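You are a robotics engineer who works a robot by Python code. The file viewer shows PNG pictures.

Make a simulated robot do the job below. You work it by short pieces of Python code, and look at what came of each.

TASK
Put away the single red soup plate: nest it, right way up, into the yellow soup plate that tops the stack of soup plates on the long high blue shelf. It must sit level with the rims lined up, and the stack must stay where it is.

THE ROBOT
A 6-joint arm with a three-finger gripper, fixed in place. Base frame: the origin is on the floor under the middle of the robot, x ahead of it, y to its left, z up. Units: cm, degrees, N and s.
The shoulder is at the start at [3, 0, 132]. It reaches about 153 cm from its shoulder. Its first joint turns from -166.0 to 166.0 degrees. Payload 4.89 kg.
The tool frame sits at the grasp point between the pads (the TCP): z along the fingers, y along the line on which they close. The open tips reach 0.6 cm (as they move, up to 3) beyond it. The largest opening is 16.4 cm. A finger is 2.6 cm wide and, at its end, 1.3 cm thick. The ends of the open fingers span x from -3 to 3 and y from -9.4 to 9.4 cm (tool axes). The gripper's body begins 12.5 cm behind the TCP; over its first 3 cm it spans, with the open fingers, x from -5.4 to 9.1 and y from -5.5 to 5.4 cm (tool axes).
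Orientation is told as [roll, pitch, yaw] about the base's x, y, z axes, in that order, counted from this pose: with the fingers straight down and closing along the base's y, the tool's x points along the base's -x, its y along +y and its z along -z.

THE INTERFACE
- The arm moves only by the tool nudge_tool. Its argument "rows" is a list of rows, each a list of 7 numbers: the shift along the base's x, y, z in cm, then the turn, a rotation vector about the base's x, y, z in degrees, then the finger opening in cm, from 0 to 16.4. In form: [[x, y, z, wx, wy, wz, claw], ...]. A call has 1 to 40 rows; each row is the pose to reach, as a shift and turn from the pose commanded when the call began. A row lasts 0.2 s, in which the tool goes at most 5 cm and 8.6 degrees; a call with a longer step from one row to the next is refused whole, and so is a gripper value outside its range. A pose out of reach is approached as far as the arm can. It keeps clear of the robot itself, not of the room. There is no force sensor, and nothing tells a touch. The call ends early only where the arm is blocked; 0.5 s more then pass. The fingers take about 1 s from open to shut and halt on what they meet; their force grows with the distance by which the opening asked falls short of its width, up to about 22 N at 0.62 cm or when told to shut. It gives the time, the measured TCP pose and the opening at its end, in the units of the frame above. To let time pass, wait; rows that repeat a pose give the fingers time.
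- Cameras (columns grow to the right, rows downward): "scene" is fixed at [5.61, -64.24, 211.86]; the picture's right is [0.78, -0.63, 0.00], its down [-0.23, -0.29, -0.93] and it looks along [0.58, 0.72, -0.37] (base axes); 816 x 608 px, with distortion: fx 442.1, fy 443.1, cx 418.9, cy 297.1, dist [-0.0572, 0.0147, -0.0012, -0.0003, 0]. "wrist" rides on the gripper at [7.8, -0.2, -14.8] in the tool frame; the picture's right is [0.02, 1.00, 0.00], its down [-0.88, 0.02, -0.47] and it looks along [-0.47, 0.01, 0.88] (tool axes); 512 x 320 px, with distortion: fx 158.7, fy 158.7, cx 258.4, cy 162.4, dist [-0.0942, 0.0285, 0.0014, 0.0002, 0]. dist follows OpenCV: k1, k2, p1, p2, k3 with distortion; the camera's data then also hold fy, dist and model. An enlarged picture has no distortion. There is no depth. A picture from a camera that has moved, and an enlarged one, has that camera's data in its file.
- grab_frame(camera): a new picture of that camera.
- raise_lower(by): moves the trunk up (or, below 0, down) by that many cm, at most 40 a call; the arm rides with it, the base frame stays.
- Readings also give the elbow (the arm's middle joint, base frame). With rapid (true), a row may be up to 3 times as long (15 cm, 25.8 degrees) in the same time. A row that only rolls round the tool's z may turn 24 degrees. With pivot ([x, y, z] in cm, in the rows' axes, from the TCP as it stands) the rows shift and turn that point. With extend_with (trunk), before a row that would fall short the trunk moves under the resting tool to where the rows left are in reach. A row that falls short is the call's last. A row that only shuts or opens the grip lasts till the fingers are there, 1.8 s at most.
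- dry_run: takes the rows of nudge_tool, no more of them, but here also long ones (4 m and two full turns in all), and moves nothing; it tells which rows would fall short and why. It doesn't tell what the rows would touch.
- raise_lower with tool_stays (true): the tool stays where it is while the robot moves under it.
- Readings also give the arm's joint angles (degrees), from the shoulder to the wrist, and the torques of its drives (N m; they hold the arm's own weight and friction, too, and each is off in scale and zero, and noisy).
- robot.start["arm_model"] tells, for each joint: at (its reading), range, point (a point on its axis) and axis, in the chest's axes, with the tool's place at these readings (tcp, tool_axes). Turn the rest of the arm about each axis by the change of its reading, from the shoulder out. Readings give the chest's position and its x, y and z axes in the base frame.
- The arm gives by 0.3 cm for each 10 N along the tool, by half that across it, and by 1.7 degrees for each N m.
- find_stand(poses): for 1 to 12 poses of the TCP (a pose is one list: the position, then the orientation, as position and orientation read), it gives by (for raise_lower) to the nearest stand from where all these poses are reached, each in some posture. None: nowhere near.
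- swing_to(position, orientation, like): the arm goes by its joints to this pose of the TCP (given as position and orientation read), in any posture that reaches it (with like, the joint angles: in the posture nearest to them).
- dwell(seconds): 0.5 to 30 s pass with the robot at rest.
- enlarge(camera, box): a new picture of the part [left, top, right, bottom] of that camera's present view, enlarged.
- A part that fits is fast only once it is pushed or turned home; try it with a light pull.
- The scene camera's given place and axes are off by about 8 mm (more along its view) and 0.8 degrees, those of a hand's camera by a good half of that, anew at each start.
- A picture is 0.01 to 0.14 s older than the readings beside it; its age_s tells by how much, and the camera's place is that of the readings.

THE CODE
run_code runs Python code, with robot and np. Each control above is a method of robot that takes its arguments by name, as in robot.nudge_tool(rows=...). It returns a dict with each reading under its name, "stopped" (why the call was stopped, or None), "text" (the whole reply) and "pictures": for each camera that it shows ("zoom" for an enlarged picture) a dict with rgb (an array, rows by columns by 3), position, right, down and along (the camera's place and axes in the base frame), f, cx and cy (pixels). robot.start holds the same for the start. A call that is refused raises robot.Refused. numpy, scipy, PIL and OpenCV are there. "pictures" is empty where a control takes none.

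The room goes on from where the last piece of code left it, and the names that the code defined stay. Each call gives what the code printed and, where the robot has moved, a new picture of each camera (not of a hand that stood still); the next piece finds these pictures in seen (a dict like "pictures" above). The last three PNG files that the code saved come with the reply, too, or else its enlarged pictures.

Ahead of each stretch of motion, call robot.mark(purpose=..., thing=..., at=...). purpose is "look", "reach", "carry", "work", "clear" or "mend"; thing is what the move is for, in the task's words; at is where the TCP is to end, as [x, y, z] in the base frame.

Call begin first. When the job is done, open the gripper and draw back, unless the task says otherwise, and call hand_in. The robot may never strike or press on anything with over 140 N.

Request:
begin()

```text
The code runs in /workdir/runs/start0.
clock: 0.0
position: [39.57, 18.42, 208.57]
orientation: [0.0, 0.0, 0.3]
grip_width: 16.39
joint angles: [-26.5, 2.8, 0.0, 30.8, 0.1, 90.0, 26.4]
joint torques: [0.13, -20.03, -0.29, -17.97, 0.08, -0.05, -0.08]
elbow: [5.52, 1.14, 191.16]
trunk travel left (down, up): [-36.7, 2.3]
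chest position: [-0.11, 0.02, 132.03]
chest axes: [[1.0, 0.0004, 0.0], [-0.0004, 1.0, 0.0], [0.0, 0.0, 1.0]]
at 0 s; pictures: scene, wrist
```

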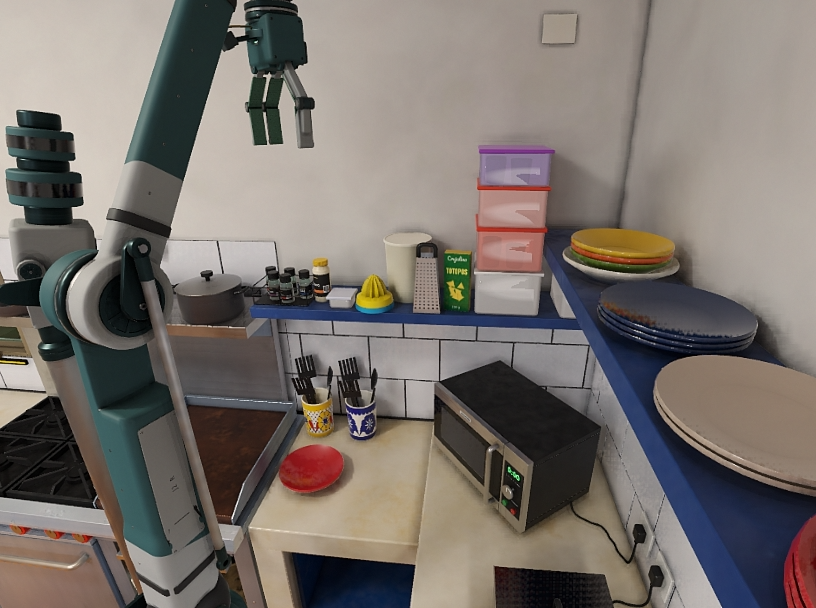

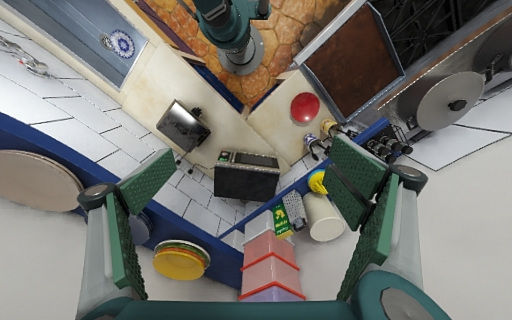

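```python
import json
for k,v in robot.start.items():
    if k=='pictures':
        for c,p in v.items():
            print(c,{a:(b if a!='rgb' else b.shape) for a,b in p.items()})
    else: print(k,v)
from PIL import Image
def sv(p,n): Image.fromarray(p['rgb']).save(n)
r=robot.enlarge(camera='scene',box=[250,420,386,522]); z1=r['pictures']['zoom']; print(r['text']); sv(z1,'a.png')
r=robot.enlarge(camera='scene',box=[550,200,700,312]); z2=r['pictures']['zoom']; sv(z2,'b.png')
print({a:(b if a!='rgb' else b.shape) for a,b in z2.items()})
```

```text
stopped None
text clock: 0.0
position: [39.57, 18.42, 208.57]
orientation: [0.0, 0.0, 0.3]
grip_width: 16.39
joint angles: [-26.5, 2.8, 0.0, 30.8, 0.1, 90.0, 26.4]
joint torques: [0.13, -20.03, -0.29, -17.97, 0.08, -0.05, -0.08]
elbow: [5.52, 1.14, 191.16]
trunk travel left (down, up): [-36.7, 2.3]
chest position: [-0.11, 0.02, 132.03]
chest axes: [[1.0, 0.0004, 0.0], [-0.0004, 1.0, 0.0], [0.0, 0.0, 1.0]]
clock 0.0
position [39.57, 18.42, 208.57]
orientation [0.0, 0.0, 0.3]
grip_width 16.39
joint angles [-26.5, 2.8, 0.0, 30.8, 0.1, 90.0, 26.4]
joint torques [0.13, -20.03, -0.29, -17.97, 0.08, -0.05, -0.08]
elbow [5.52, 1.14, 191.16]
trunk travel left (down, up) [-36.7, 2.3]
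chest position [-0.11, 0.02, 132.03]
chest axes [[1.0, 0.0004, 0.0], [-0.0004, 1.0, 0.0], [0.0, 0.0, 1.0]]
scene {'position': array([  5.61, -64.24, 211.86]), 'right': array([ 0.7803, -0.6254,  0.    ]), 'down': array([-0.2341, -0.2921, -0.9273]), 'along': array([ 0.5799,  0.7235, -0.3744]), 'f': 442.1, 'cx': 418.9, 'cy': 297.1, 'fy': 443.1, 'dist': array([-0.0572,  0.0147, -0.0012, -0.0003,  0.    ]), 'model': 'radial', 'age_s': 0.109, 'rgb': (608, 816, 3)}
wrist {'position': array([ 31.78,  18.19, 223.17]), 'right': array([-0.0249,  0.9997,  0.0017]), 'down': array([0.8812, 0.0211, 0.4723]), 'along': array([ 0.4722,  0.0133, -0.8814]), 'f': 158.7, 'cx': 258.4, 'cy': 162.4, 'fy': 158.7, 'dist': array([-0.0942,  0.0285,  0.0014,  0.0002,  0.    ]), 'model': 'radial', 'age_s': 0.045, 'rgb': (320, 512, 3)}
arm_model {'at': [-26.54, 2.84, 0.0, 30.8, 0.1, 89.98, 26.41], 'range': [[-164.0, 164.0], [-52.0, 84.0], [0.0, 0.0], [28.0, 167.0], [-164.0, 164.0], [-115.0, 115.0], [-172.0, 172.0]], 'point': [[3.0, 0.0, -17.8], [3.0, 0.0, 0.0], [3.79, 0.39, 17.76], [5.62, 1.31, 59.21], [30.69, 13.83, 106.21], [39.63, 18.3, 106.21], [39.63, 18.31, 99.71]], 'axis': [[0.0, 0.0, -1.0], [0.0, 0.0, 0.0], [0.0, 0.0, 0.0], [0.0, 0.0, 0.0], [0.8946, 0.4469, 0.0], [-0.4469, 0.8946, 0.0018], [-0.0005, 0.0017, -1.0]], 'slides': [False, False, False, False, False, False, False], 'tcp': [39.62, 18.35, 76.51], 'tool_axes': [[-1.0, -0.0023, 0.0005], [-0.0023, 1.0, 0.0017], [-0.0005, 0.0017, -1.0]]}
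5.69 times; it has an f, cx and cy of its own
{'position': array([  5.61, -64.24, 211.86]), 'right': array([ 0.7803, -0.6254,  0.    ]), 'down': array([-0.2341, -0.2921, -0.9273]), 'along': array([ 0.5799,  0.7235, -0.3744]), 'f': 2310.1, 'cx': -688.8, 'cy': 521.0, 'age_s': 0.109, 'rgb': (606, 816, 3)}
at 0 s; pictures: a.png, b.png
```

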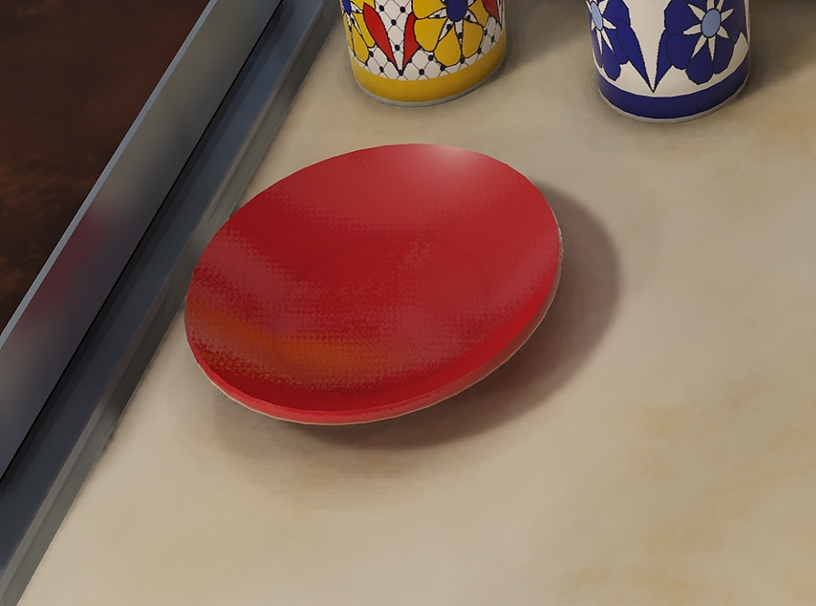

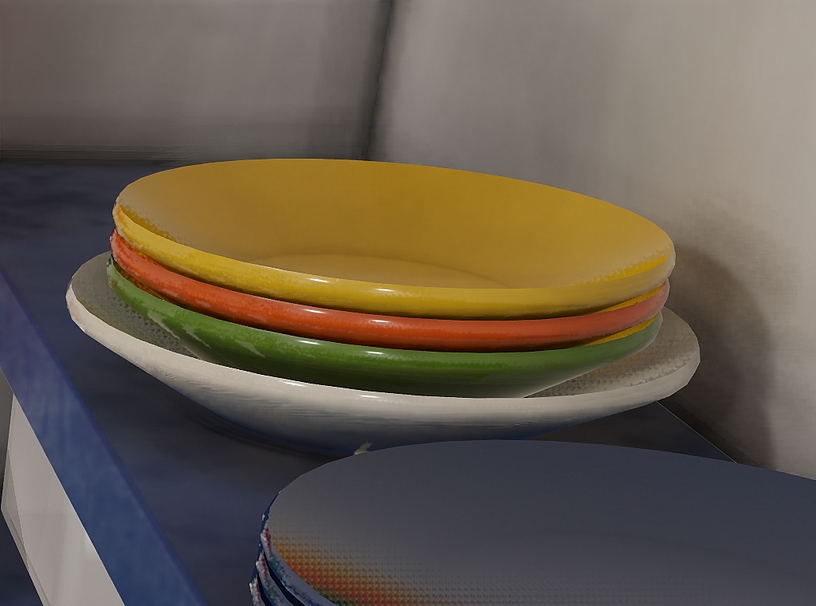

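```python
S0=robot.start['pictures']['scene']; W0=robot.start['pictures']['wrist']
r=robot.enlarge(camera='wrist',box=[262,80,348,134]); w1=r['pictures']['zoom']; print(r['text']); sv(w1,'a.png')
r=robot.enlarge(camera='wrist',box=[138,230,224,290]); w2=r['pictures']['zoom']; sv(w2,'b.png')
r=robot.enlarge(camera='wrist',box=[120,20,420,320]); w3=r['pictures']['zoom']; sv(w3,'c.png')
for w in (w1,w2,w3): print({a:(b if a!='rgb' else b.shape) for a,b in w.items()})
```

```text
5.48 times; it has an f, cx and cy of its own
{'position': array([ 31.78,  18.19, 223.17]), 'right': array([-0.0249,  0.9997,  0.0017]), 'down': array([0.8812, 0.0211, 0.4723]), 'along': array([ 0.4722,  0.0133, -0.8814]), 'f': 869.0, 'cx': -12.3, 'cy': 476.1, 'age_s': 0.045, 'rgb': (320, 512, 3)}
{'position': array([ 31.78,  18.19, 223.17]), 'right': array([-0.0249,  0.9997,  0.0017]), 'down': array([0.8812, 0.0211, 0.4723]), 'along': array([ 0.4722,  0.0133, -0.8814]), 'f': 741.2, 'cx': 641.6, 'cy': -321.9, 'age_s': 0.045, 'rgb': (320, 512, 3)}
{'position': array([ 31.78,  18.19, 223.17]), 'right': array([-0.0249,  0.9997,  0.0017]), 'down': array([0.8812, 0.0211, 0.4723]), 'along': array([ 0.4722,  0.0133, -0.8814]), 'f': 156.6, 'cx': 244.1, 'cy': 152.9, 'age_s': 0.045, 'rgb': (320, 512, 3)}
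at 0 s; pictures: a.png, b.png, c.png
```

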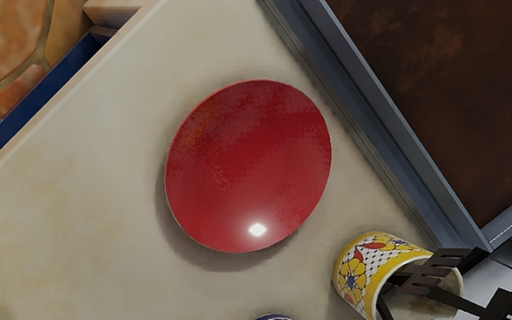

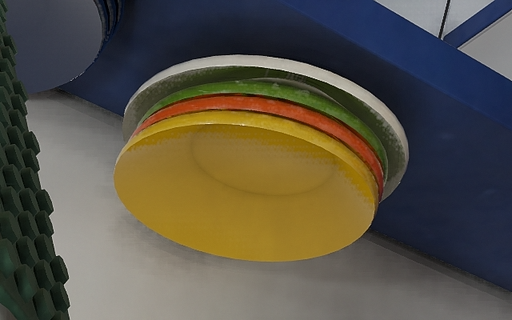

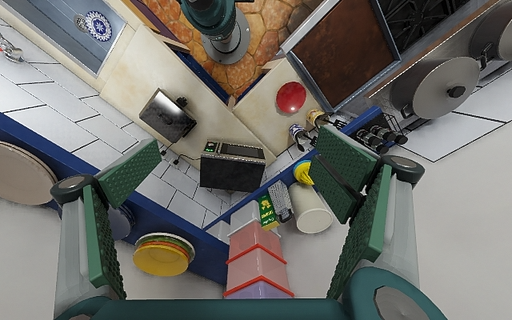

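```python
import cv2
from scipy.optimize import least_squares
def proj(p,X):
    X=np.atleast_2d(np.array(X,float))-p['position']
    x=X@p['right']/(X@p['along']); y=X@p['down']/(X@p['along'])
    if 'dist' in p:
        k1,k2,p1,p2,k3=p['dist']; r2=x*x+y*y; s=1+k1*r2+k2*r2**2+k3*r2**3
        x,y=x*s+2*p1*x*y+p2*(r2+2*x*x), y*s+p1*(r2+2*y*y)+2*p2*x*y
    return np.c_[p['f']*x+p['cx'],p.get('fy',p['f'])*y+p['cy']]
def ray(p,uv):
    uv=np.atleast_2d(np.array(uv,float))
    if 'dist' in p:
        K=np.array([[p['f'],0,p['cx']],[0,p.get('fy',p['f']),p['cy']],[0,0,1]])
        n=cv2.undistortPointsIter(uv.reshape(-1,1,2),K,np.array(p['dist']),None,None,(3,100,1e-9)).reshape(-1,2)
    else: n=(uv-[p['cx'],p['cy']])/p['f']
    d=n[:,:1]*p['right']+n[:,1:]*p['down']+p['along']
    return d/np.linalg.norm(d,axis=1,keepdims=True)
def onz(p,uv,z):
    d=ray(p,uv); t=(z-p['position'][2])/d[:,2]
    return p['position']+d*t[:,None]
def tri(ps,uvs):
    A=np.zeros((3,3));b=np.zeros(3); ds=[]
    for p,uv in zip(ps,uvs):
        d=ray(p,uv)[0]; M=np.eye(3)-np.outer(d,d); A+=M;b+=M@p['position']; ds.append((M,p['position']))
    X=np.linalg.solve(A,b)
    return X,[np.linalg.norm(M@(X-o)) for M,o in ds]
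def contour(m):
    m=cv2.morphologyEx(m.astype(np.uint8),cv2.MORPH_OPEN,np.ones((3,3)))
    cs,_=cv2.findContours(m,cv2.RETR_EXTERNAL,cv2.CHAIN_APPROX_NONE)
    return max(cs,key=cv2.contourArea)[:,0,:].astype(float)
def hsv(p): return cv2.cvtColor(p['rgb'],cv2.COLOR_RGB2HSV).astype(int)
def redm(p):
    h=hsv(p); return ((h[...,0]<9)|(h[...,0]>170))&(h[...,1]>110)&(h[...,2]>70)
def yelm(p):
    h=hsv(p); return (h[...,0]>16)&(h[...,0]<32)&(h[...,1]>120)&(h[...,2]>70)
c1=contour(redm(z1)); cw1=contour(redm(w1)); c2=contour(yelm(z2)); cw2=contour(yelm(w2))
def fitc(obs,x0):
    def f(x):
        return np.concatenate([ (np.linalg.norm(onz(p,c,x[2])[:,:2]-x[:2],axis=1)-x[3])/np.sqrt(len(c))*10 for p,c in obs])
    r=least_squares(f,x0,loss='soft_l1',f_scale=0.1); return r.x,np.std(r.fun)
print(fitc([(z1,c1),(w1,cw1)],[30,50,95,10]))
print(fitc([(z2,c2),(w2,cw2)],[100,0,180,10]))
def ov(p,pts,n,s=1):
    im=cv2.resize(p['rgb'],None,fx=s,fy=s,interpolation=cv2.INTER_CUBIC)
    for k,q in enumerate(pts):
        for u in q: cv2.circle(im,(int((u[0]+.5)*s),int((u[1]+.5)*s)),1,[(0,255,255),(0,255,0),(255,0,255),(255,255,255)][k%4],-1)
    Image.fromarray(im).save(n)
ov(z1,[c1[::6]],'a.png'); ov(z2,[c2[::6]],'b.png'); ov(w2,[cw2[::5]],'c.png',2)
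```

```text
(array([-169681.18384798,   55465.73531586,     215.48070195,
        178541.53663144]), np.float64(0.12230699229232493))
(array([106.15927314, -16.14032604, 185.45248891,  12.64876925]), np.float64(0.29383577360689056))
at 0 s; pictures: a.png, b.png, c.png
```

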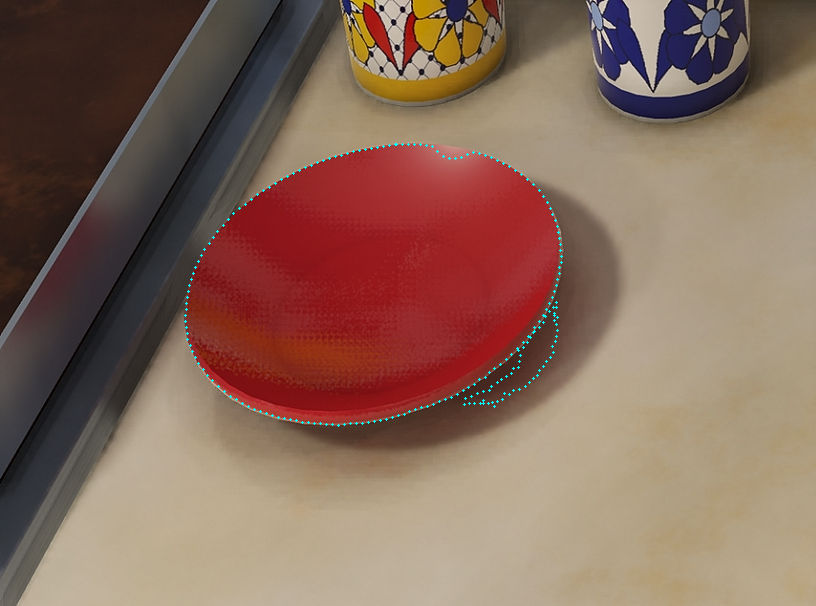

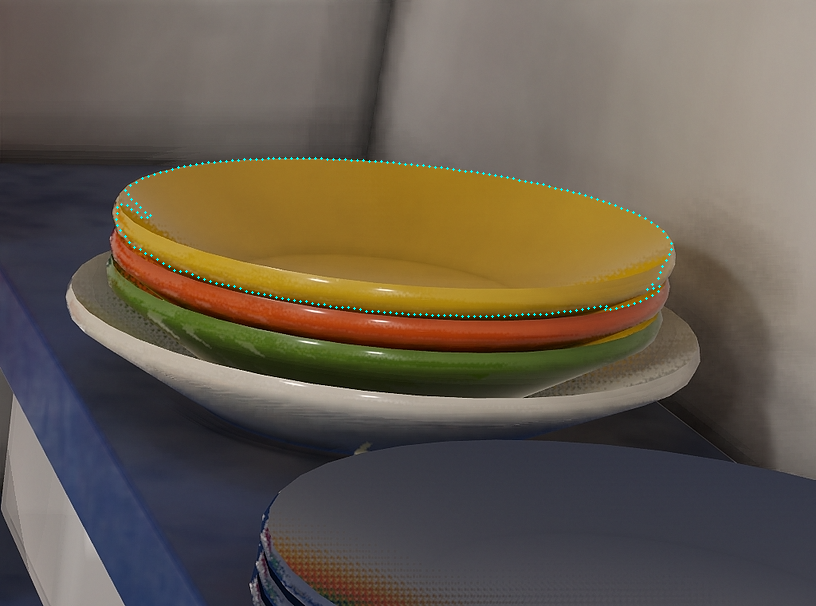

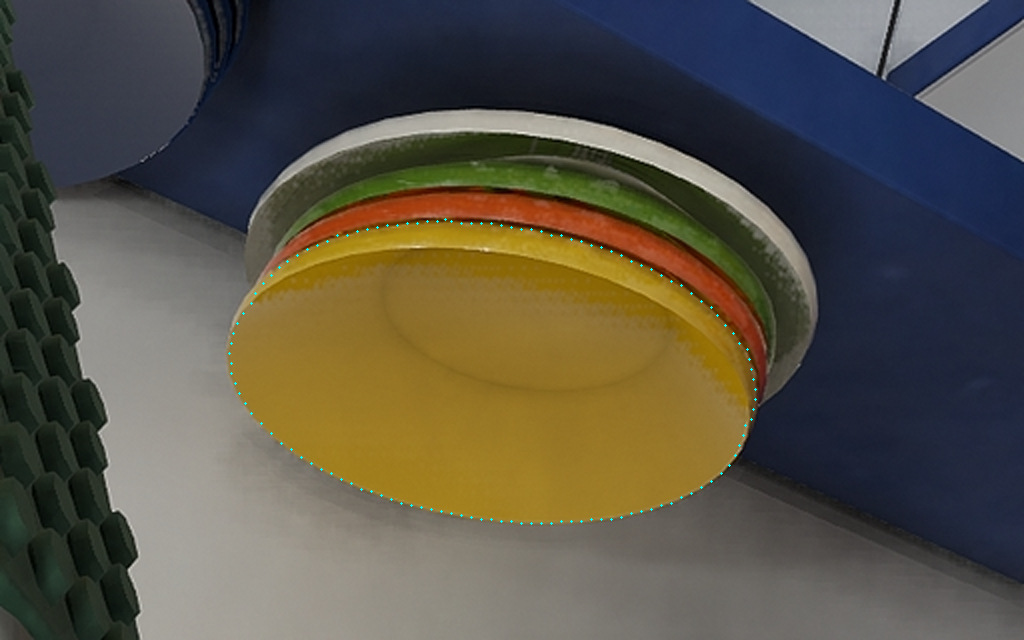

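```python
def hull_resample(c,step=4):
    h=cv2.convexHull(c.astype(np.float32))[:,0,:]
    d=np.array([cv2.pointPolygonTest(h.reshape(-1,1,2),(float(a),float(b)),True) for a,b in c])
    return c[np.abs(d)<1.0][::step]
th=np.linspace(0,2*np.pi,240,endpoint=False)
def ring(c,R,n=(0,0,1)):
    n=np.array(n,float);n/=np.linalg.norm(n); a=np.cross([0,1,0],n);a/=np.linalg.norm(a);b=np.cross(n,a)
    return np.array(c)+R*(np.outer(np.cos(th),a)+np.outer(np.sin(th),b))
def torus(c,R,r,n=(0,0,1)):
    n=np.array(n,float);n/=np.linalg.norm(n)
    return np.vstack([ring(np.array(c)+n*r*np.sin(a),R-r+r*np.cos(a),n) for a in np.linspace(-np.pi/2,np.pi/2,9)])
from scipy.spatial import ConvexHull
def sil_res(p,X,c):
    H=ConvexHull(proj(p,X)).equations
    return (c@H[:,:2].T+H[:,2]).max(1)
def redm(p,s=135,v=85):
    h=hsv(p); return ((h[...,0]<9)|(h[...,0]>170))&(h[...,1]>s)&(h[...,2]>v)
c1=hull_resample(contour(redm(z1,110,100))); cw1=hull_resample(contour(redm(w1,110,60)),2)
c2h=hull_resample(c2); cw2h=hull_resample(cw2,2)
def fitt(obs,x0):
    f=lambda x: np.concatenate([sil_res(p,torus(x[:3],x[3],x[4]),c) for p,c in obs])
    r=least_squares(f,x0,loss='soft_l1',f_scale=1); return r.x,np.std(r.fun)
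X,_=tri([z1,w1],[c1.mean(0),cw1.mean(0)]);print(X,_)
R_,e=fitt([(z1,c1),(w1,cw1)],[*X,11,0.4]);print(R_,e)
Y_,e=fitt([(z2,c2h),(w2,cw2h)],[106,-16,185,12,0.4]);print(Y_,e)
ov(z1,[c1,proj(z1,ring(R_[:3],R_[3]))],'a.png'); ov(z2,[c2h,proj(z2,ring(Y_[:3],Y_[3]))],'b.png'); ov(w1,[cw1,proj(w1,ring(R_[:3],R_[3]))],'c.png',2)
```

```text
[49.90188737 53.91849153 97.95035839] [np.float64(1.0224761453775313), np.float64(1.0224761453775268)]
[51.61453884 54.14537569 98.0505054  11.3060947   0.77574178] 5.930804864830264
[106.2712325  -15.84426256 185.26821058  11.53793258   0.75036721] 2.139344494806558
at 0 s; pictures: a.png, b.png, c.png
```

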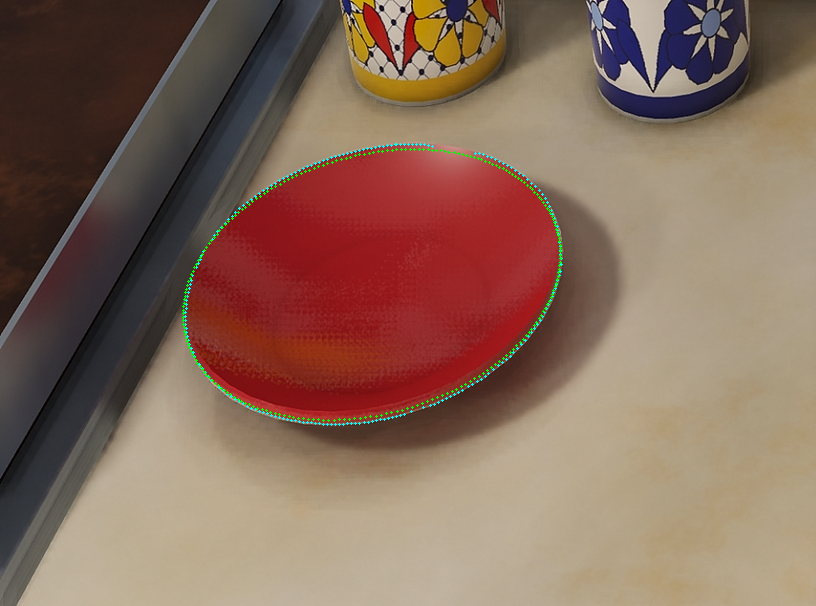

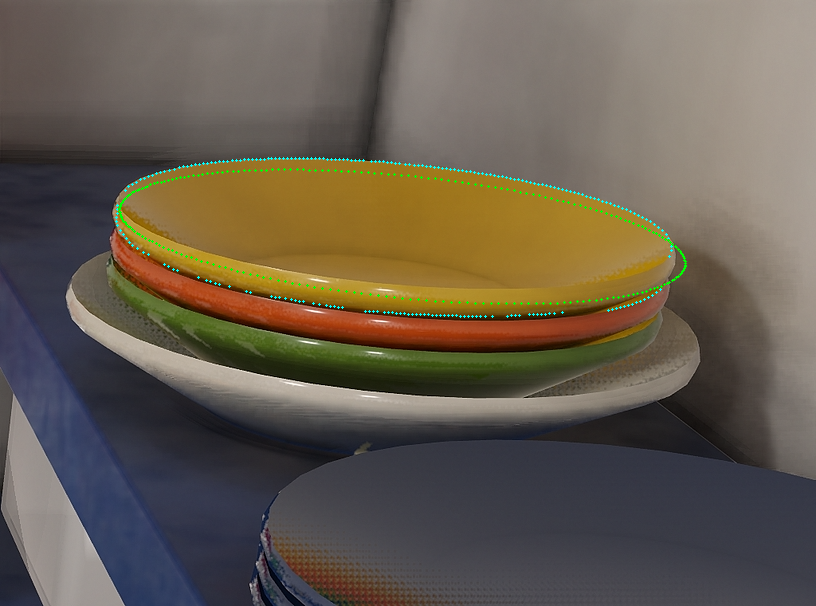

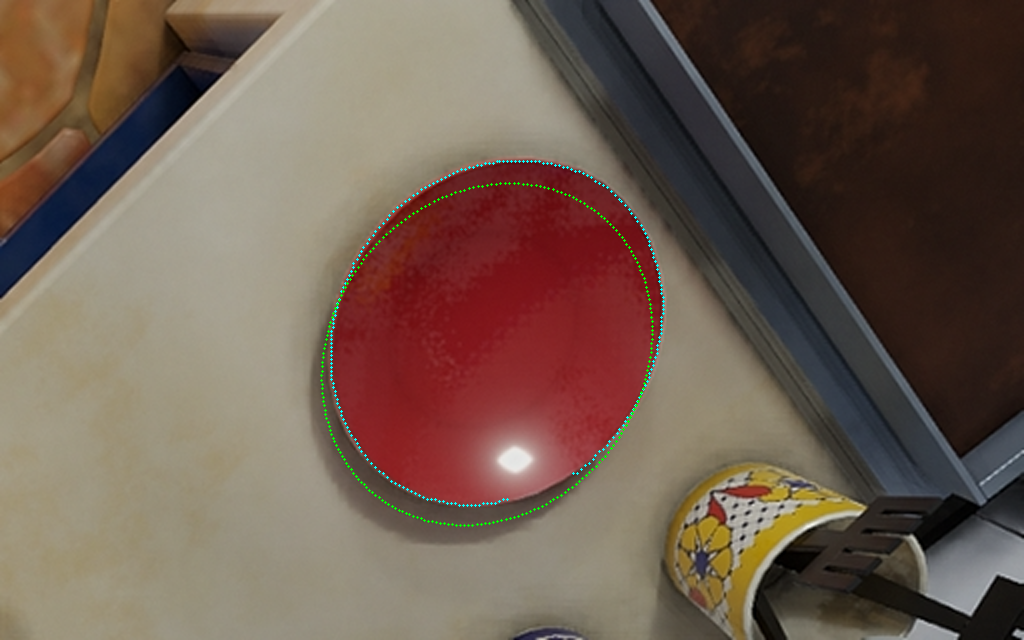

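```python
r=robot.enlarge(camera='scene',box=[170,0,380,160]); g1=r['pictures']['zoom']; sv(g1,'a.png')
r=robot.enlarge(camera='scene',box=[440,120,816,400]); g2=r['pictures']['zoom']; sv(g2,'b.png')
r=robot.enlarge(camera='scene',box=[180,330,560,608]); g3=r['pictures']['zoom']; sv(g3,'c.png')
print(proj(g1,[[39.57,18.42,208.57],[39.57,18.42-8.2,208.57-0.6],[39.57,18.42+8.2,208.57-0.6]]))
```

```text
[[445.45345442 528.10197656]
 [515.98228979 547.02647013]
 [387.10766303 534.95083285]]
at 0 s; pictures: a.png, b.png, c.png
```

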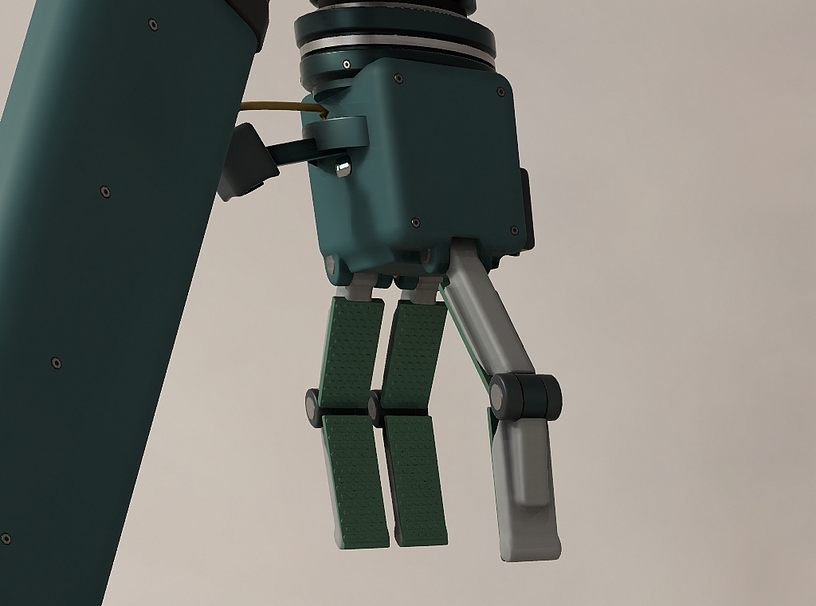

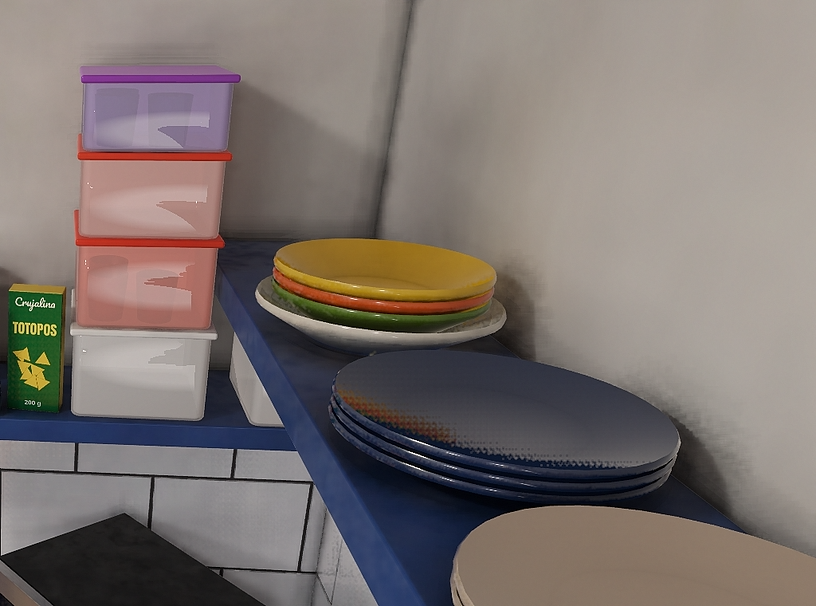

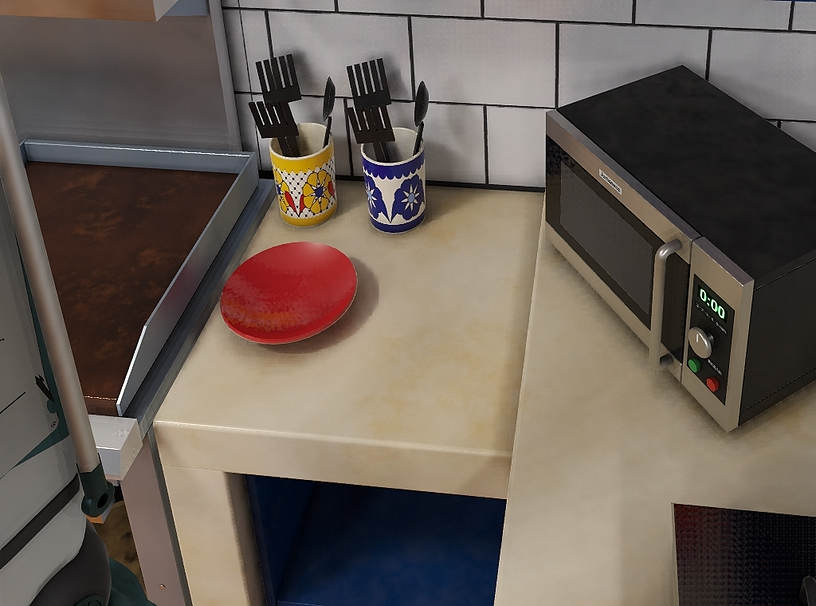

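```python
r=robot.enlarge(camera='wrist',box=[220,40,400,160]); w4=r['pictures']['zoom']; Image.fromarray(cv2.resize(w4['rgb'],None,fx=2,fy=2,interpolation=cv2.INTER_CUBIC)).save('a.png')
r=robot.enlarge(camera='wrist',box=[170,140,350,320]); w5=r['pictures']['zoom']; Image.fromarray(cv2.resize(w5['rgb'],None,fx=2,fy=2,interpolation=cv2.INTER_CUBIC)).save('b.png')
r=robot.enlarge(camera='scene',box=[230,130,600,400]); g4=r['pictures']['zoom']; sv(g4,'c.png')
```

```text
at 0 s; pictures: a.png, b.png, c.png
```

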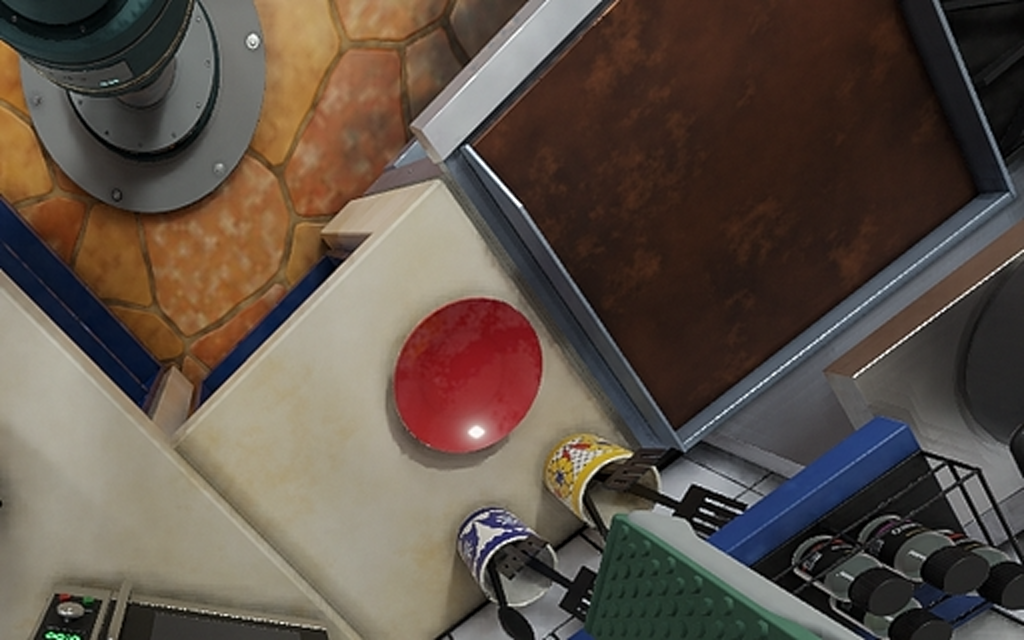

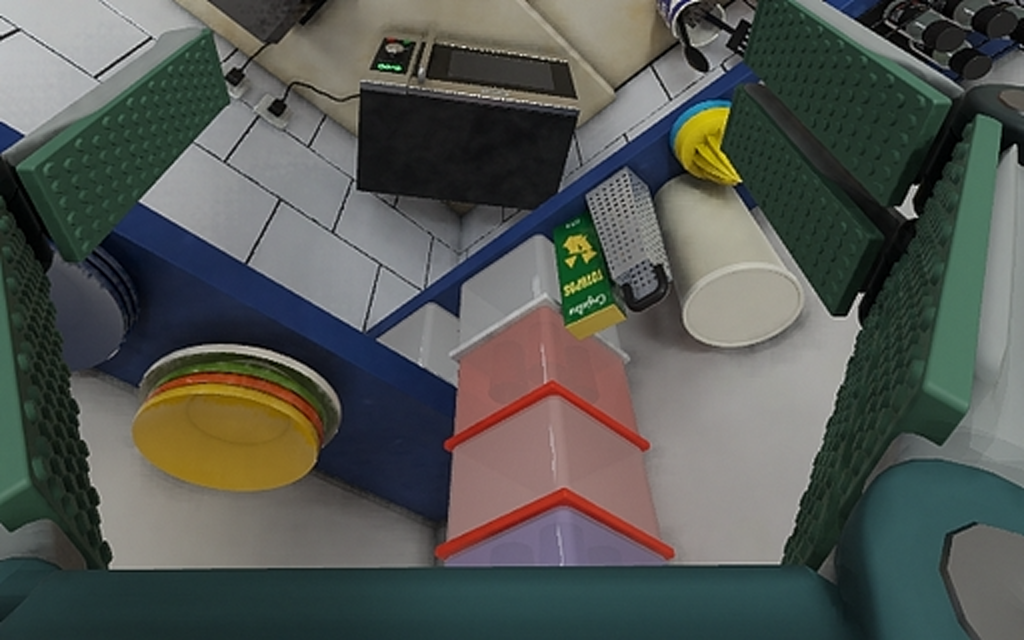

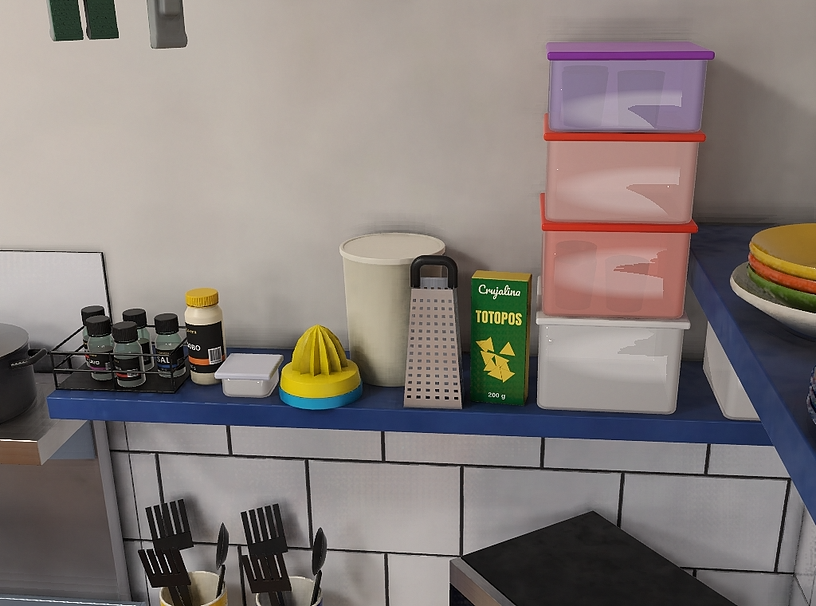

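```python
np.set_printoptions(precision=2,suppress=True)
F={'counterFL':(g3,(155,422),w4,(443,180)),'counterIn':(g3,(513,452),w4,(172,445)),'gridF':(g3,(120,412),w4,(468,147)),
'gridTop':(g3,(146,326),w4,(521,206)),'gridBack':(g3,(254,153),w4,(684,449)),'lowshelfTop':(g4,(48,397),w4,(908,425)),'lowshelfBot':(g4,(50,417),w4,(877,417)),
'lid3':(g4,(706,137),w5,(565,492)),'lid2':(g4,(697,227),w5,(553,385)),'mwR':(g3,(752,281),w5,(360,82)),'mwL':(g3,(547,110),w5,(578,100)),'mwB':(g3,(683,66),w5,(545,210)),'totopos':(g4,(531,279),w5,(565,327))}
for k,(p,u,q,v) in F.items():
    X,e=tri([p,q],[u,(np.array(v)+.5)/2-.5]); print(k,X,np.round(e[0],2))
# profile of yellow: inner floor circle, separately per camera
def fit1(p,c,R=11.3,r=0.6):
    f=lambda x: sil_res(p,torus(x[:3],R,x[3]),c)
    s=least_squares(f,[106,-16,185,r],loss='soft_l1'); return s.x,np.std(s.fun)
Ys,e=fit1(z2,c2h);print(Ys,e); Yw,e=fit1(w2,cw2h);print(Yw,e)
inner=np.array([(385,285),(392,315),(420,348),(470,375),(540,389),(600,387),(640,372),(665,350),(398,260)])/2
def f(x):
    P=onz(w2,inner,x[0]); return np.linalg.norm(P[:,:2]-Yw[:2],axis=1)-x[1]
s=least_squares(f,[182,6]);print(s.x,s.fun)
inner2=np.array([(250,261),(290,255),(340,254),(400,259),(460,270),(510,284)])
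def f(x):
    P=onz(z2,inner2,x[0]); return np.linalg.norm(P[:,:2]-Ys[:2],axis=1)-x[1]
s=least_squares(f,[182,6]);print(s.x,s.fun)
im=z2['rgb'][140:420,80:700]; Image.fromarray(cv2.resize(im,None,fx=2,fy=2,interpolation=cv2.INTER_CUBIC)).save('a.png')
```

```text
counterFL [24.95 47.66 92.77] 1.11
counterIn [62.87  8.44 95.05] 0.7
gridF [21.08 49.89 95.68] 1.03
gridTop [ 28.14  56.39 102.73] 0.96
gridBack [ 59.92  88.06 102.83] 0.94
lowshelfTop [ 45.76  78.29 152.81] 0.7
lowshelfBot [ 45.61  77.92 149.58] 0.57
lid3 [132.09  27.67 185.37] 5.99
lid2 [127.29  25.69 172.02] 7.07
mwR [ 86.15 -11.42 126.62] 0.74
mwL [ 90.01  34.42 127.1 ] 1.54
mwB [119.39  29.49 127.53] 0.52
totopos [100.38  28.37 172.9 ] 0.41
[104.44 -16.49 185.67   0.79] 1.299957998121569
[104.95 -15.32 186.04   0.84] 0.945398985992356
[183.11   6.47] [-0.04 -0.12 -0.03  0.05 -0.03  0.06  0.02  0.11 -0.02]
[182.85   6.42] [-0.21 -0.18 -0.05  0.03  0.08  0.34]
at 0 s; pictures: a.png
```

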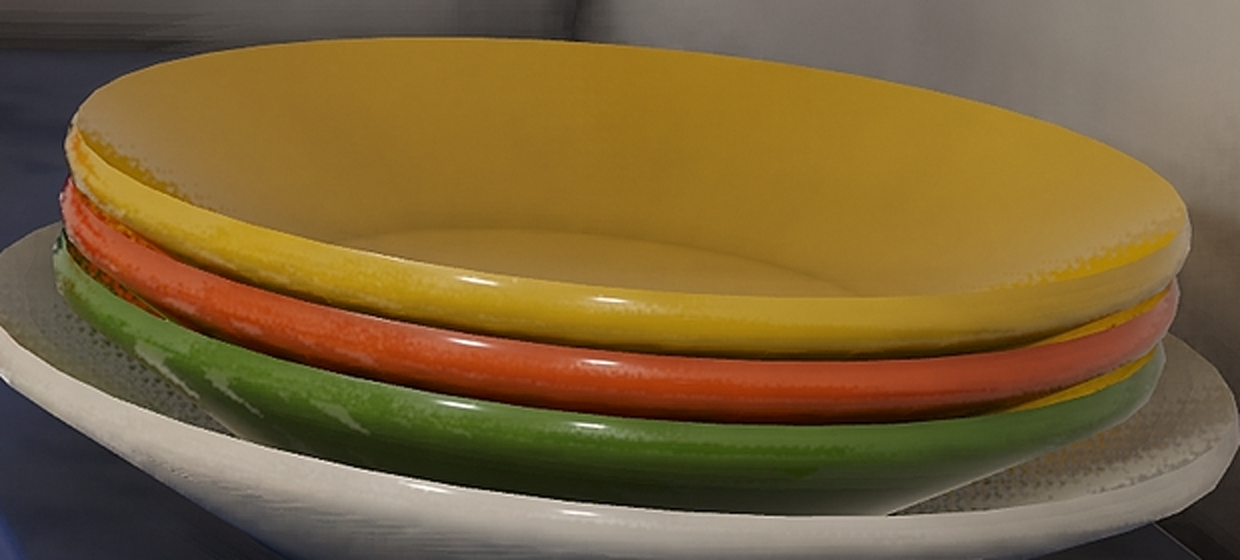

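```python
near=(np.array([(250,305),(300,272),(350,256),(400,250),(450,249),(500,251),(560,261),(620,282),(680,315),(730,360)])+.5)/2-.5
far=cw2h[cw2h[:,1]>215]
def f(x):
    P=onz(w2,np.vstack([near,far[::6]]),x[0]); return np.linalg.norm(P[:,:2]-Yw[:2],axis=1)-x[1]
s=least_squares(f,[186,11]);print(s.x,s.fun)
near=np.array([(90,140),(150,185),(250,222),(400,258),(600,286),(800,297),(950,295),(1080,281),(1160,254)])/2+[80,140]
far=c2h[(c2h[:,1]<200)&(c2h[:,0]>160)]
def f(x):
    P=onz(z2,np.vstack([near,far[::8]]),x[0]); return np.linalg.norm(P[:,:2]-Ys[:2],axis=1)-x[1]
s=least_squares(f,[186,11]);print(s.x,s.fun)
from scipy.spatial.transform import Rotation as Rot
R0=np.diag([-1.,1,-1])
def o2R(o): return Rot.from_euler('xyz',o,degrees=True).as_matrix()@R0
def R2o(R): return Rot.from_matrix(R@R0.T).as_euler('xyz',degrees=True)
def gR(az,dn):
    a,d=np.radians([az,dn]); z=np.array([np.cos(a)*np.cos(d),np.sin(a)*np.cos(d),-np.sin(d)]); y=np.array([np.cos(a)*np.sin(d),np.sin(a)*np.sin(d),np.cos(d)])
    return np.c_[np.cross(y,z),y,z]
cur=robot.start
def rowto(P,R,g,cur_):
    return [*(np.array(P)-cur_['position']),*Rot.from_matrix(R@o2R(cur_['orientation']).T).as_rotvec(degrees=True),g]
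for az in (45,60,75):
    u=np.array([np.cos(np.radians(az)),np.sin(np.radians(az)),0])
    P=np.array([50.5,54,98])-11*u
    print(az,R2o(gR(az,36)),robot.find_stand(poses=[[*P,*R2o(gR(az,36))],[94,-13,187,*R2o(gR(-15,36))]])['text'])
    print(robot.dry_run(rows=[rowto(P,gR(az,36),5,cur)])['text'])
```

```text
[186.6  11.2] [-0.14 -0.22 -0.19 -0.22 -0.17  0.05  0.26  0.25  0.22  0.25  0.14  0.24
  0.19  0.18  0.16  0.1   0.16 -0.02  0.09 -0.07 -0.12 -0.05 -0.24 -0.13
 -0.06 -0.15 -0.19 -0.07 -0.06 -0.1  -0.09]
[186.26  11.32] [-0.14  0.09  0.18  0.24  0.14 -0.06 -0.11 -0.11 -0.22  0.01 -0.14 -0.17
 -0.35  0.09  0.16  0.1   0.01  0.12 -0.04  0.14  0.07  0.03 -0.02]
45 [ 54.   0. -45.] by: None
would fall short: row 1 (row 1: joint 3 at its end (1 is at the shoulder); short by 18.2 cm and 11.0 degrees; the last pose is in reach with the trunk moved by -25.0 cm; with extend_with the robot looks for a place from which the rows are in reach)
60 [ 54.   0. -30.] by: None
would fall short: row 1 (row 1: joint 3 at its end (1 is at the shoulder); short by 17.6 cm and 10.0 degrees; the last pose is in reach with the trunk moved by -25.0 cm; with extend_with the robot looks for a place from which the rows are in reach)
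75 [ 54.   0. -15.] by: -20.0
would fall short: row 1 (row 1: joint 3 at its end (1 is at the shoulder); short by 16.2 cm and 8.0 degrees; the last pose is in reach with the trunk moved by -20.0 cm; with extend_with the robot looks for a place from which the rows are in reach)
at 0 s; pictures: scene, wrist
```

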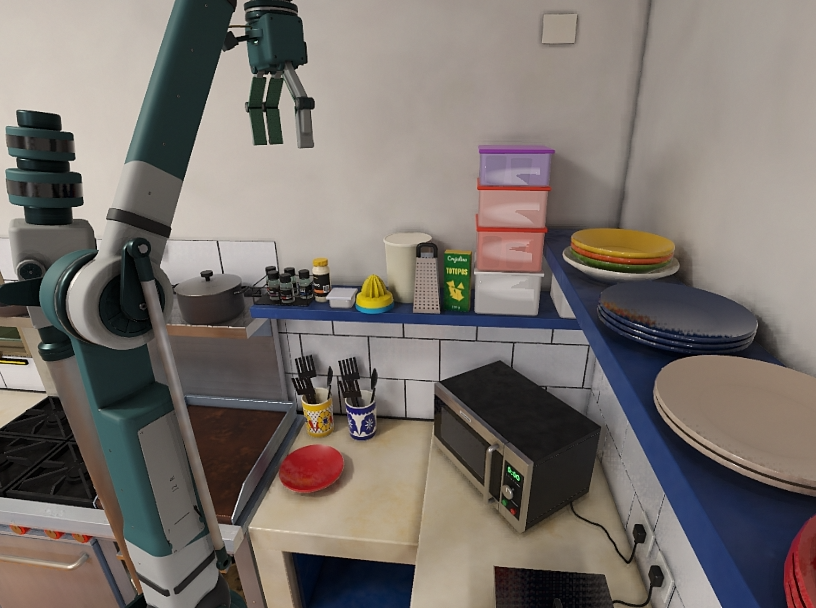

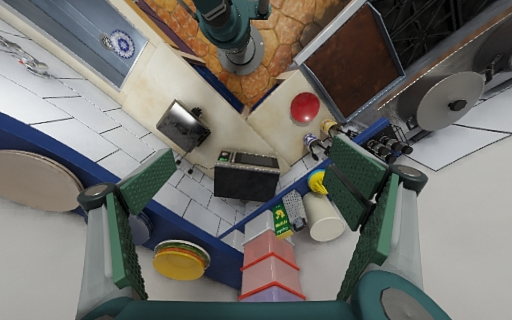

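```python
# outer wall slope from green plate silhouette
pts=(np.array([(75,312),(130,357),(190,402),(240,439),(1130,410),(1060,441),(980,476),(895,511)])+.5)/2-.5+[80,140]
def cone(x):
    zt=Ys[2]-2.85-0.6
    return np.vstack([ring([Ys[0]+x[2]*0.44,Ys[1]-x[2]*0.9,zt+1],x[0]+1/np.tan(np.radians(x[1]))),ring([Ys[0]+x[2]*0.44,Ys[1]-x[2]*0.9,zt-3.7],x[0]-3.7/np.tan(np.radians(x[1])))])
s=least_squares(lambda x: sil_res(z2,cone(x),pts),[11.2,37,0]);print(s.x,s.fun)
def ik2(P,R,sh):
    W=np.array(P)-29.7*R[:,2]; r=np.hypot(W[0]+0.11,W[1])-13; z=W[2]-sh; D=np.hypot(r,z); L1,L2=59.28,54.72
    if D>L1+L2: return None
    a=np.degrees(np.arctan2(r,z)); q2=a-np.degrees(np.arccos((L1*L1+D*D-L2*L2)/(2*L1*D))); q4=a+np.degrees(np.arccos((L2*L2+D*D-L1*L1)/(2*L2*D)))
    return np.array([q2,q4,q4-q2])
az=46;u=np.array([np.cos(np.radians(az)),np.sin(np.radians(az)),0]); G=gR(az,37)
Pg=np.array([50.5,54,97.5])-10.5*u
for back in (0,5,8,12):
    P=Pg-back*G[:,2]
    print(back,[ik2(P,G,sh) for sh in (107,104,100,96)],robot.find_stand(poses=[[*P,*R2o(G)],[*Pg,*R2o(G)]])['text'])
for sh in (132,125,118): print(ik2([94,-14,195],gR(-10,37),sh))
# boxes
for uv in [(706,137),(697,227),(714,56),(690,324)]:
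    d=ray(g4,uv)[0]; n=np.array([np.cos(np.radians(44)),np.sin(np.radians(44)),0]); t=(np.array([45.76,78.29,0])@n+2-g4['position']@n)/(d@n); print(g4['position']+t*d)
```

```text
[10.48 37.23 -0.27] [ 1.    1.11 -0.36 -1.77 -1.58 -0.35  0.86  1.14]
0 [array([  5.79, 157.64, 151.85]), array([  0.34, 151.1 , 150.76]), array([ -6.11, 142.77, 148.88]), array([-11.57, 135.01, 146.58])] by: -30.0
5 [array([ -3.76, 150.81, 154.56]), array([ -9.28, 143.74, 153.02]), array([-15.5 , 135.07, 150.57]), array([-20.46, 127.29, 147.76])] by: -30.0
8 [array([-10.2 , 145.61, 155.81]), array([-15.59, 138.39, 153.97]), array([-21.43, 129.76, 151.18]), array([-25.92, 122.16, 148.08])] by: None
12 [array([-19.55, 137.38, 156.93]), array([-24.45, 130.27, 154.72]), array([-29.49, 122.01, 151.5 ]), array([-33.15, 114.9 , 148.05])] by: None
[ 8.17 66.07 57.9 ]
[12.32 56.8  44.49]
[19.92 44.33 24.41]
[113.67  10.84 193.8 ]
[113.76  10.75 182.01]
[113.59  10.93 203.75]
[114.12  10.39 168.33]
at 0 s; pictures: scene, wrist
```

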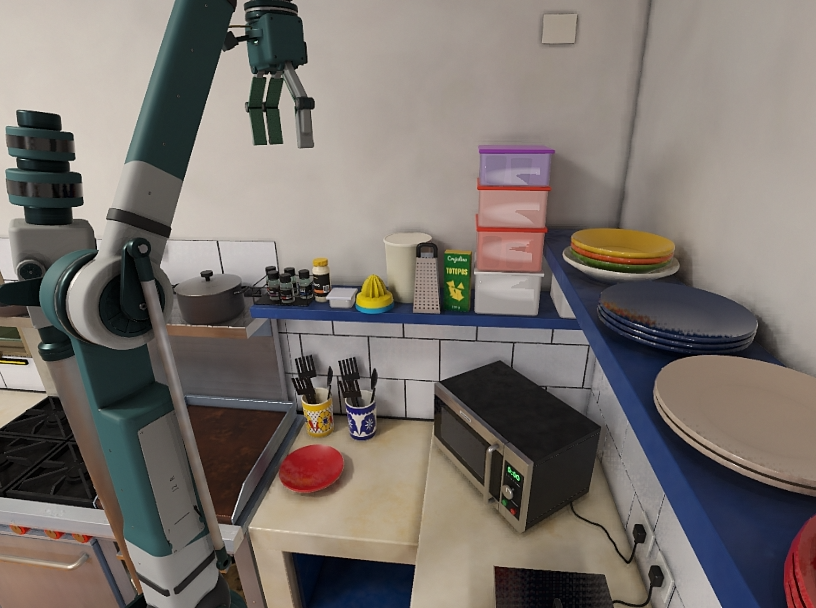

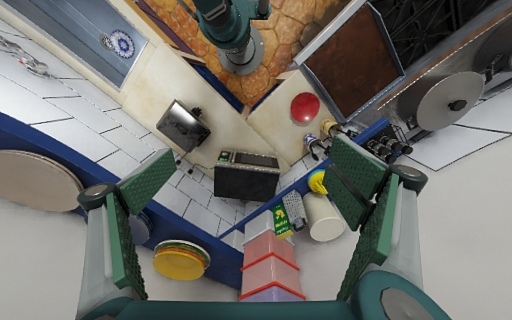

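```python
C=np.array([50.5,54,97.5])
def uv_(az): return np.array([np.cos(np.radians(az)),np.sin(np.radians(az)),0])
for az in (25,35,46,60,75,90,105):
    G=gR(az,37); Pg=C-10.5*uv_(az); out=[]
    for back in (0,4,7,10):
        P=Pg-back*G[:,2]
        out.append((robot.find_stand(poses=[[*P,*R2o(G)]])['by'],np.round(ik2(P,G,100)).tolist()))
    print(az,out)
G=gR(46,37);Pg=C-10.5*uv_(46)
print(robot.dry_run(rows=[rowto(Pg-10*G[:,2],G,4,cur)])['text'])
for z in (170,160,150,140,130,120):
    print(z,robot.dry_run(rows=[rowto((Pg-7*G[:,2])*[1,1,0]+[0,0,z],G,4,cur)])['text'])
```

```text
25 [(-30.0, [-2.0, 143.0, 145.0]), (-30.0, [-7.0, 139.0, 146.0]), (-20.0, [-12.0, 135.0, 146.0]), (-20.0, [-16.0, 131.0, 147.0])]
35 [(-20.0, [-5.0, 143.0, 148.0]), (-30.0, [-12.0, 137.0, 149.0]), (-30.0, [-17.0, 133.0, 150.0]), (-30.0, [-22.0, 128.0, 150.0])]
46 [(-30.0, [-6.0, 143.0, 149.0]), (-30.0, [-14.0, 137.0, 150.0]), (None, [-19.0, 132.0, 151.0]), (None, [-25.0, 126.0, 151.0])]
60 [(-30.0, [-4.0, 143.0, 147.0]), (-30.0, [-11.0, 138.0, 149.0]), (-30.0, [-16.0, 133.0, 149.0]), (None, [-22.0, 128.0, 150.0])]
75 [(-20.0, [1.0, 143.0, 142.0]), (-20.0, [-4.0, 139.0, 143.0]), (-20.0, [-8.0, 136.0, 143.0]), (-20.0, [-11.0, 132.0, 144.0])]
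90 [(-20.0, [8.0, 142.0, 135.0]), (-20.0, [4.0, 139.0, 135.0]), (-20.0, [2.0, 136.0, 135.0]), (-20.0, [-1.0, 134.0, 134.0])]
105 [(-10.0, [15.0, 140.0, 125.0]), (-10.0, [12.0, 137.0, 125.0]), (-10.0, [11.0, 135.0, 124.0]), (-10.0, [9.0, 133.0, 123.0])]
would fall short: row 1 (row 1: joint 3 at its end (1 is at the shoulder); short by 13.8 cm and 9.0 degrees; the last pose is in reach with the trunk moved by -20.0 cm; with extend_with the robot looks for a place from which the rows are in reach)
170 every row is in reach
160 every row is in reach
150 every row is in reach
140 every row is in reach
130 every row is in reach
120 every row is in reach
at 0 s; pictures: scene, wrist
```

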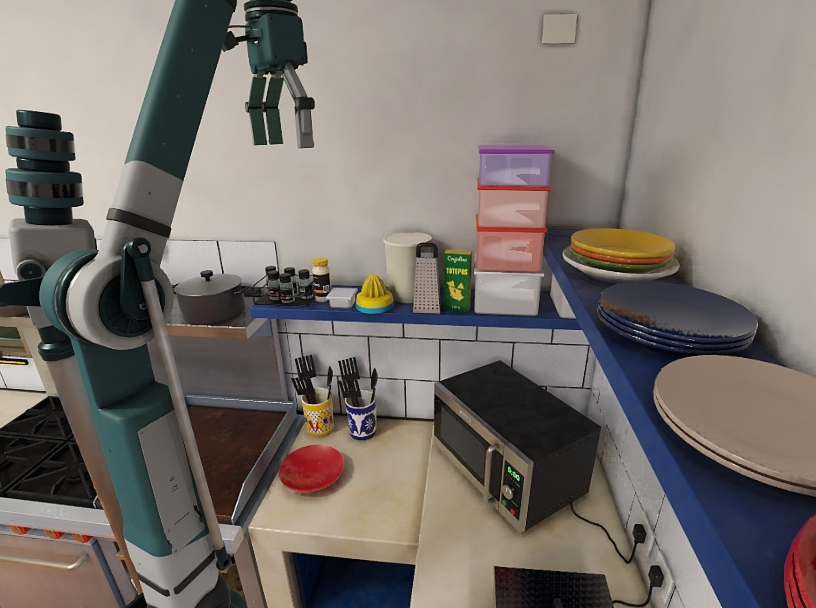

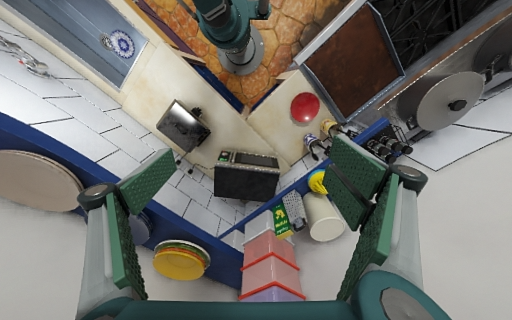

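```python
AZ=55; G=gR(AZ,37); Pg=C-10.5*uv_(AZ); Ppre=Pg-9*G[:,2]+[0,0,1.0]
print(Ppre, robot.dry_run(rows=[rowto(Ppre+[0,0,31],G,4,cur),rowto(Pg+[0,0,31],G,4,cur)])['text'])
robot.mark(purpose='reach',thing='red soup plate',at=[float(v) for v in Pg])
cur=robot.raise_lower(by=-31); print(cur['text'])
W1=robot.grab_frame(camera='wrist')['pictures']['wrist']
def zoom_at(cam,full,X,rad,asp):
    q=proj(full,np.vstack([ring(X,rad),ring(np.array(X)-[0,0,4],rad*.6)])); lo=q.min(0);hi=q.max(0); c=(lo+hi)/2; h=max((hi-lo)[1],(hi-lo)[0]/asp)/2*1.15
    H,Wd=full['rgb'].shape[:2]
    box=[max(0,c[0]-h*asp),max(0,c[1]-h),min(Wd,c[0]+h*asp),min(H,c[1]+h)]
    return robot.enlarge(camera=cam,box=[int(b) for b in box])['pictures']['zoom']
w1b=zoom_at('wrist',W1,C,12,1.6); sv(w1b,'a.png')
```

```text
[ 40.35  39.51 103.92] every row is in reach
clock: 4.3
position: [39.67, 18.33, 177.47]
orientation: [0.0, 0.0, 0.3]
grip_width: 16.39
joint angles: [-26.6, 2.8, 0.0, 30.9, 0.1, 90.0, 26.4]
joint torques: [0.07, -20.11, 0.05, -17.51, 0.35, -0.2, -0.14]
elbow: [5.55, 1.36, 160.4]
trunk travel left (down, up): [-5.7, 33.3]
chest position: [0.03, 0.11, 101.12]
chest axes: [[1.0, 0.0, 0.0], [0.0, 1.0, 0.0001], [0.0, -0.0001, 1.0]]
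at 4 s; pictures: scene, wrist, a.png
```

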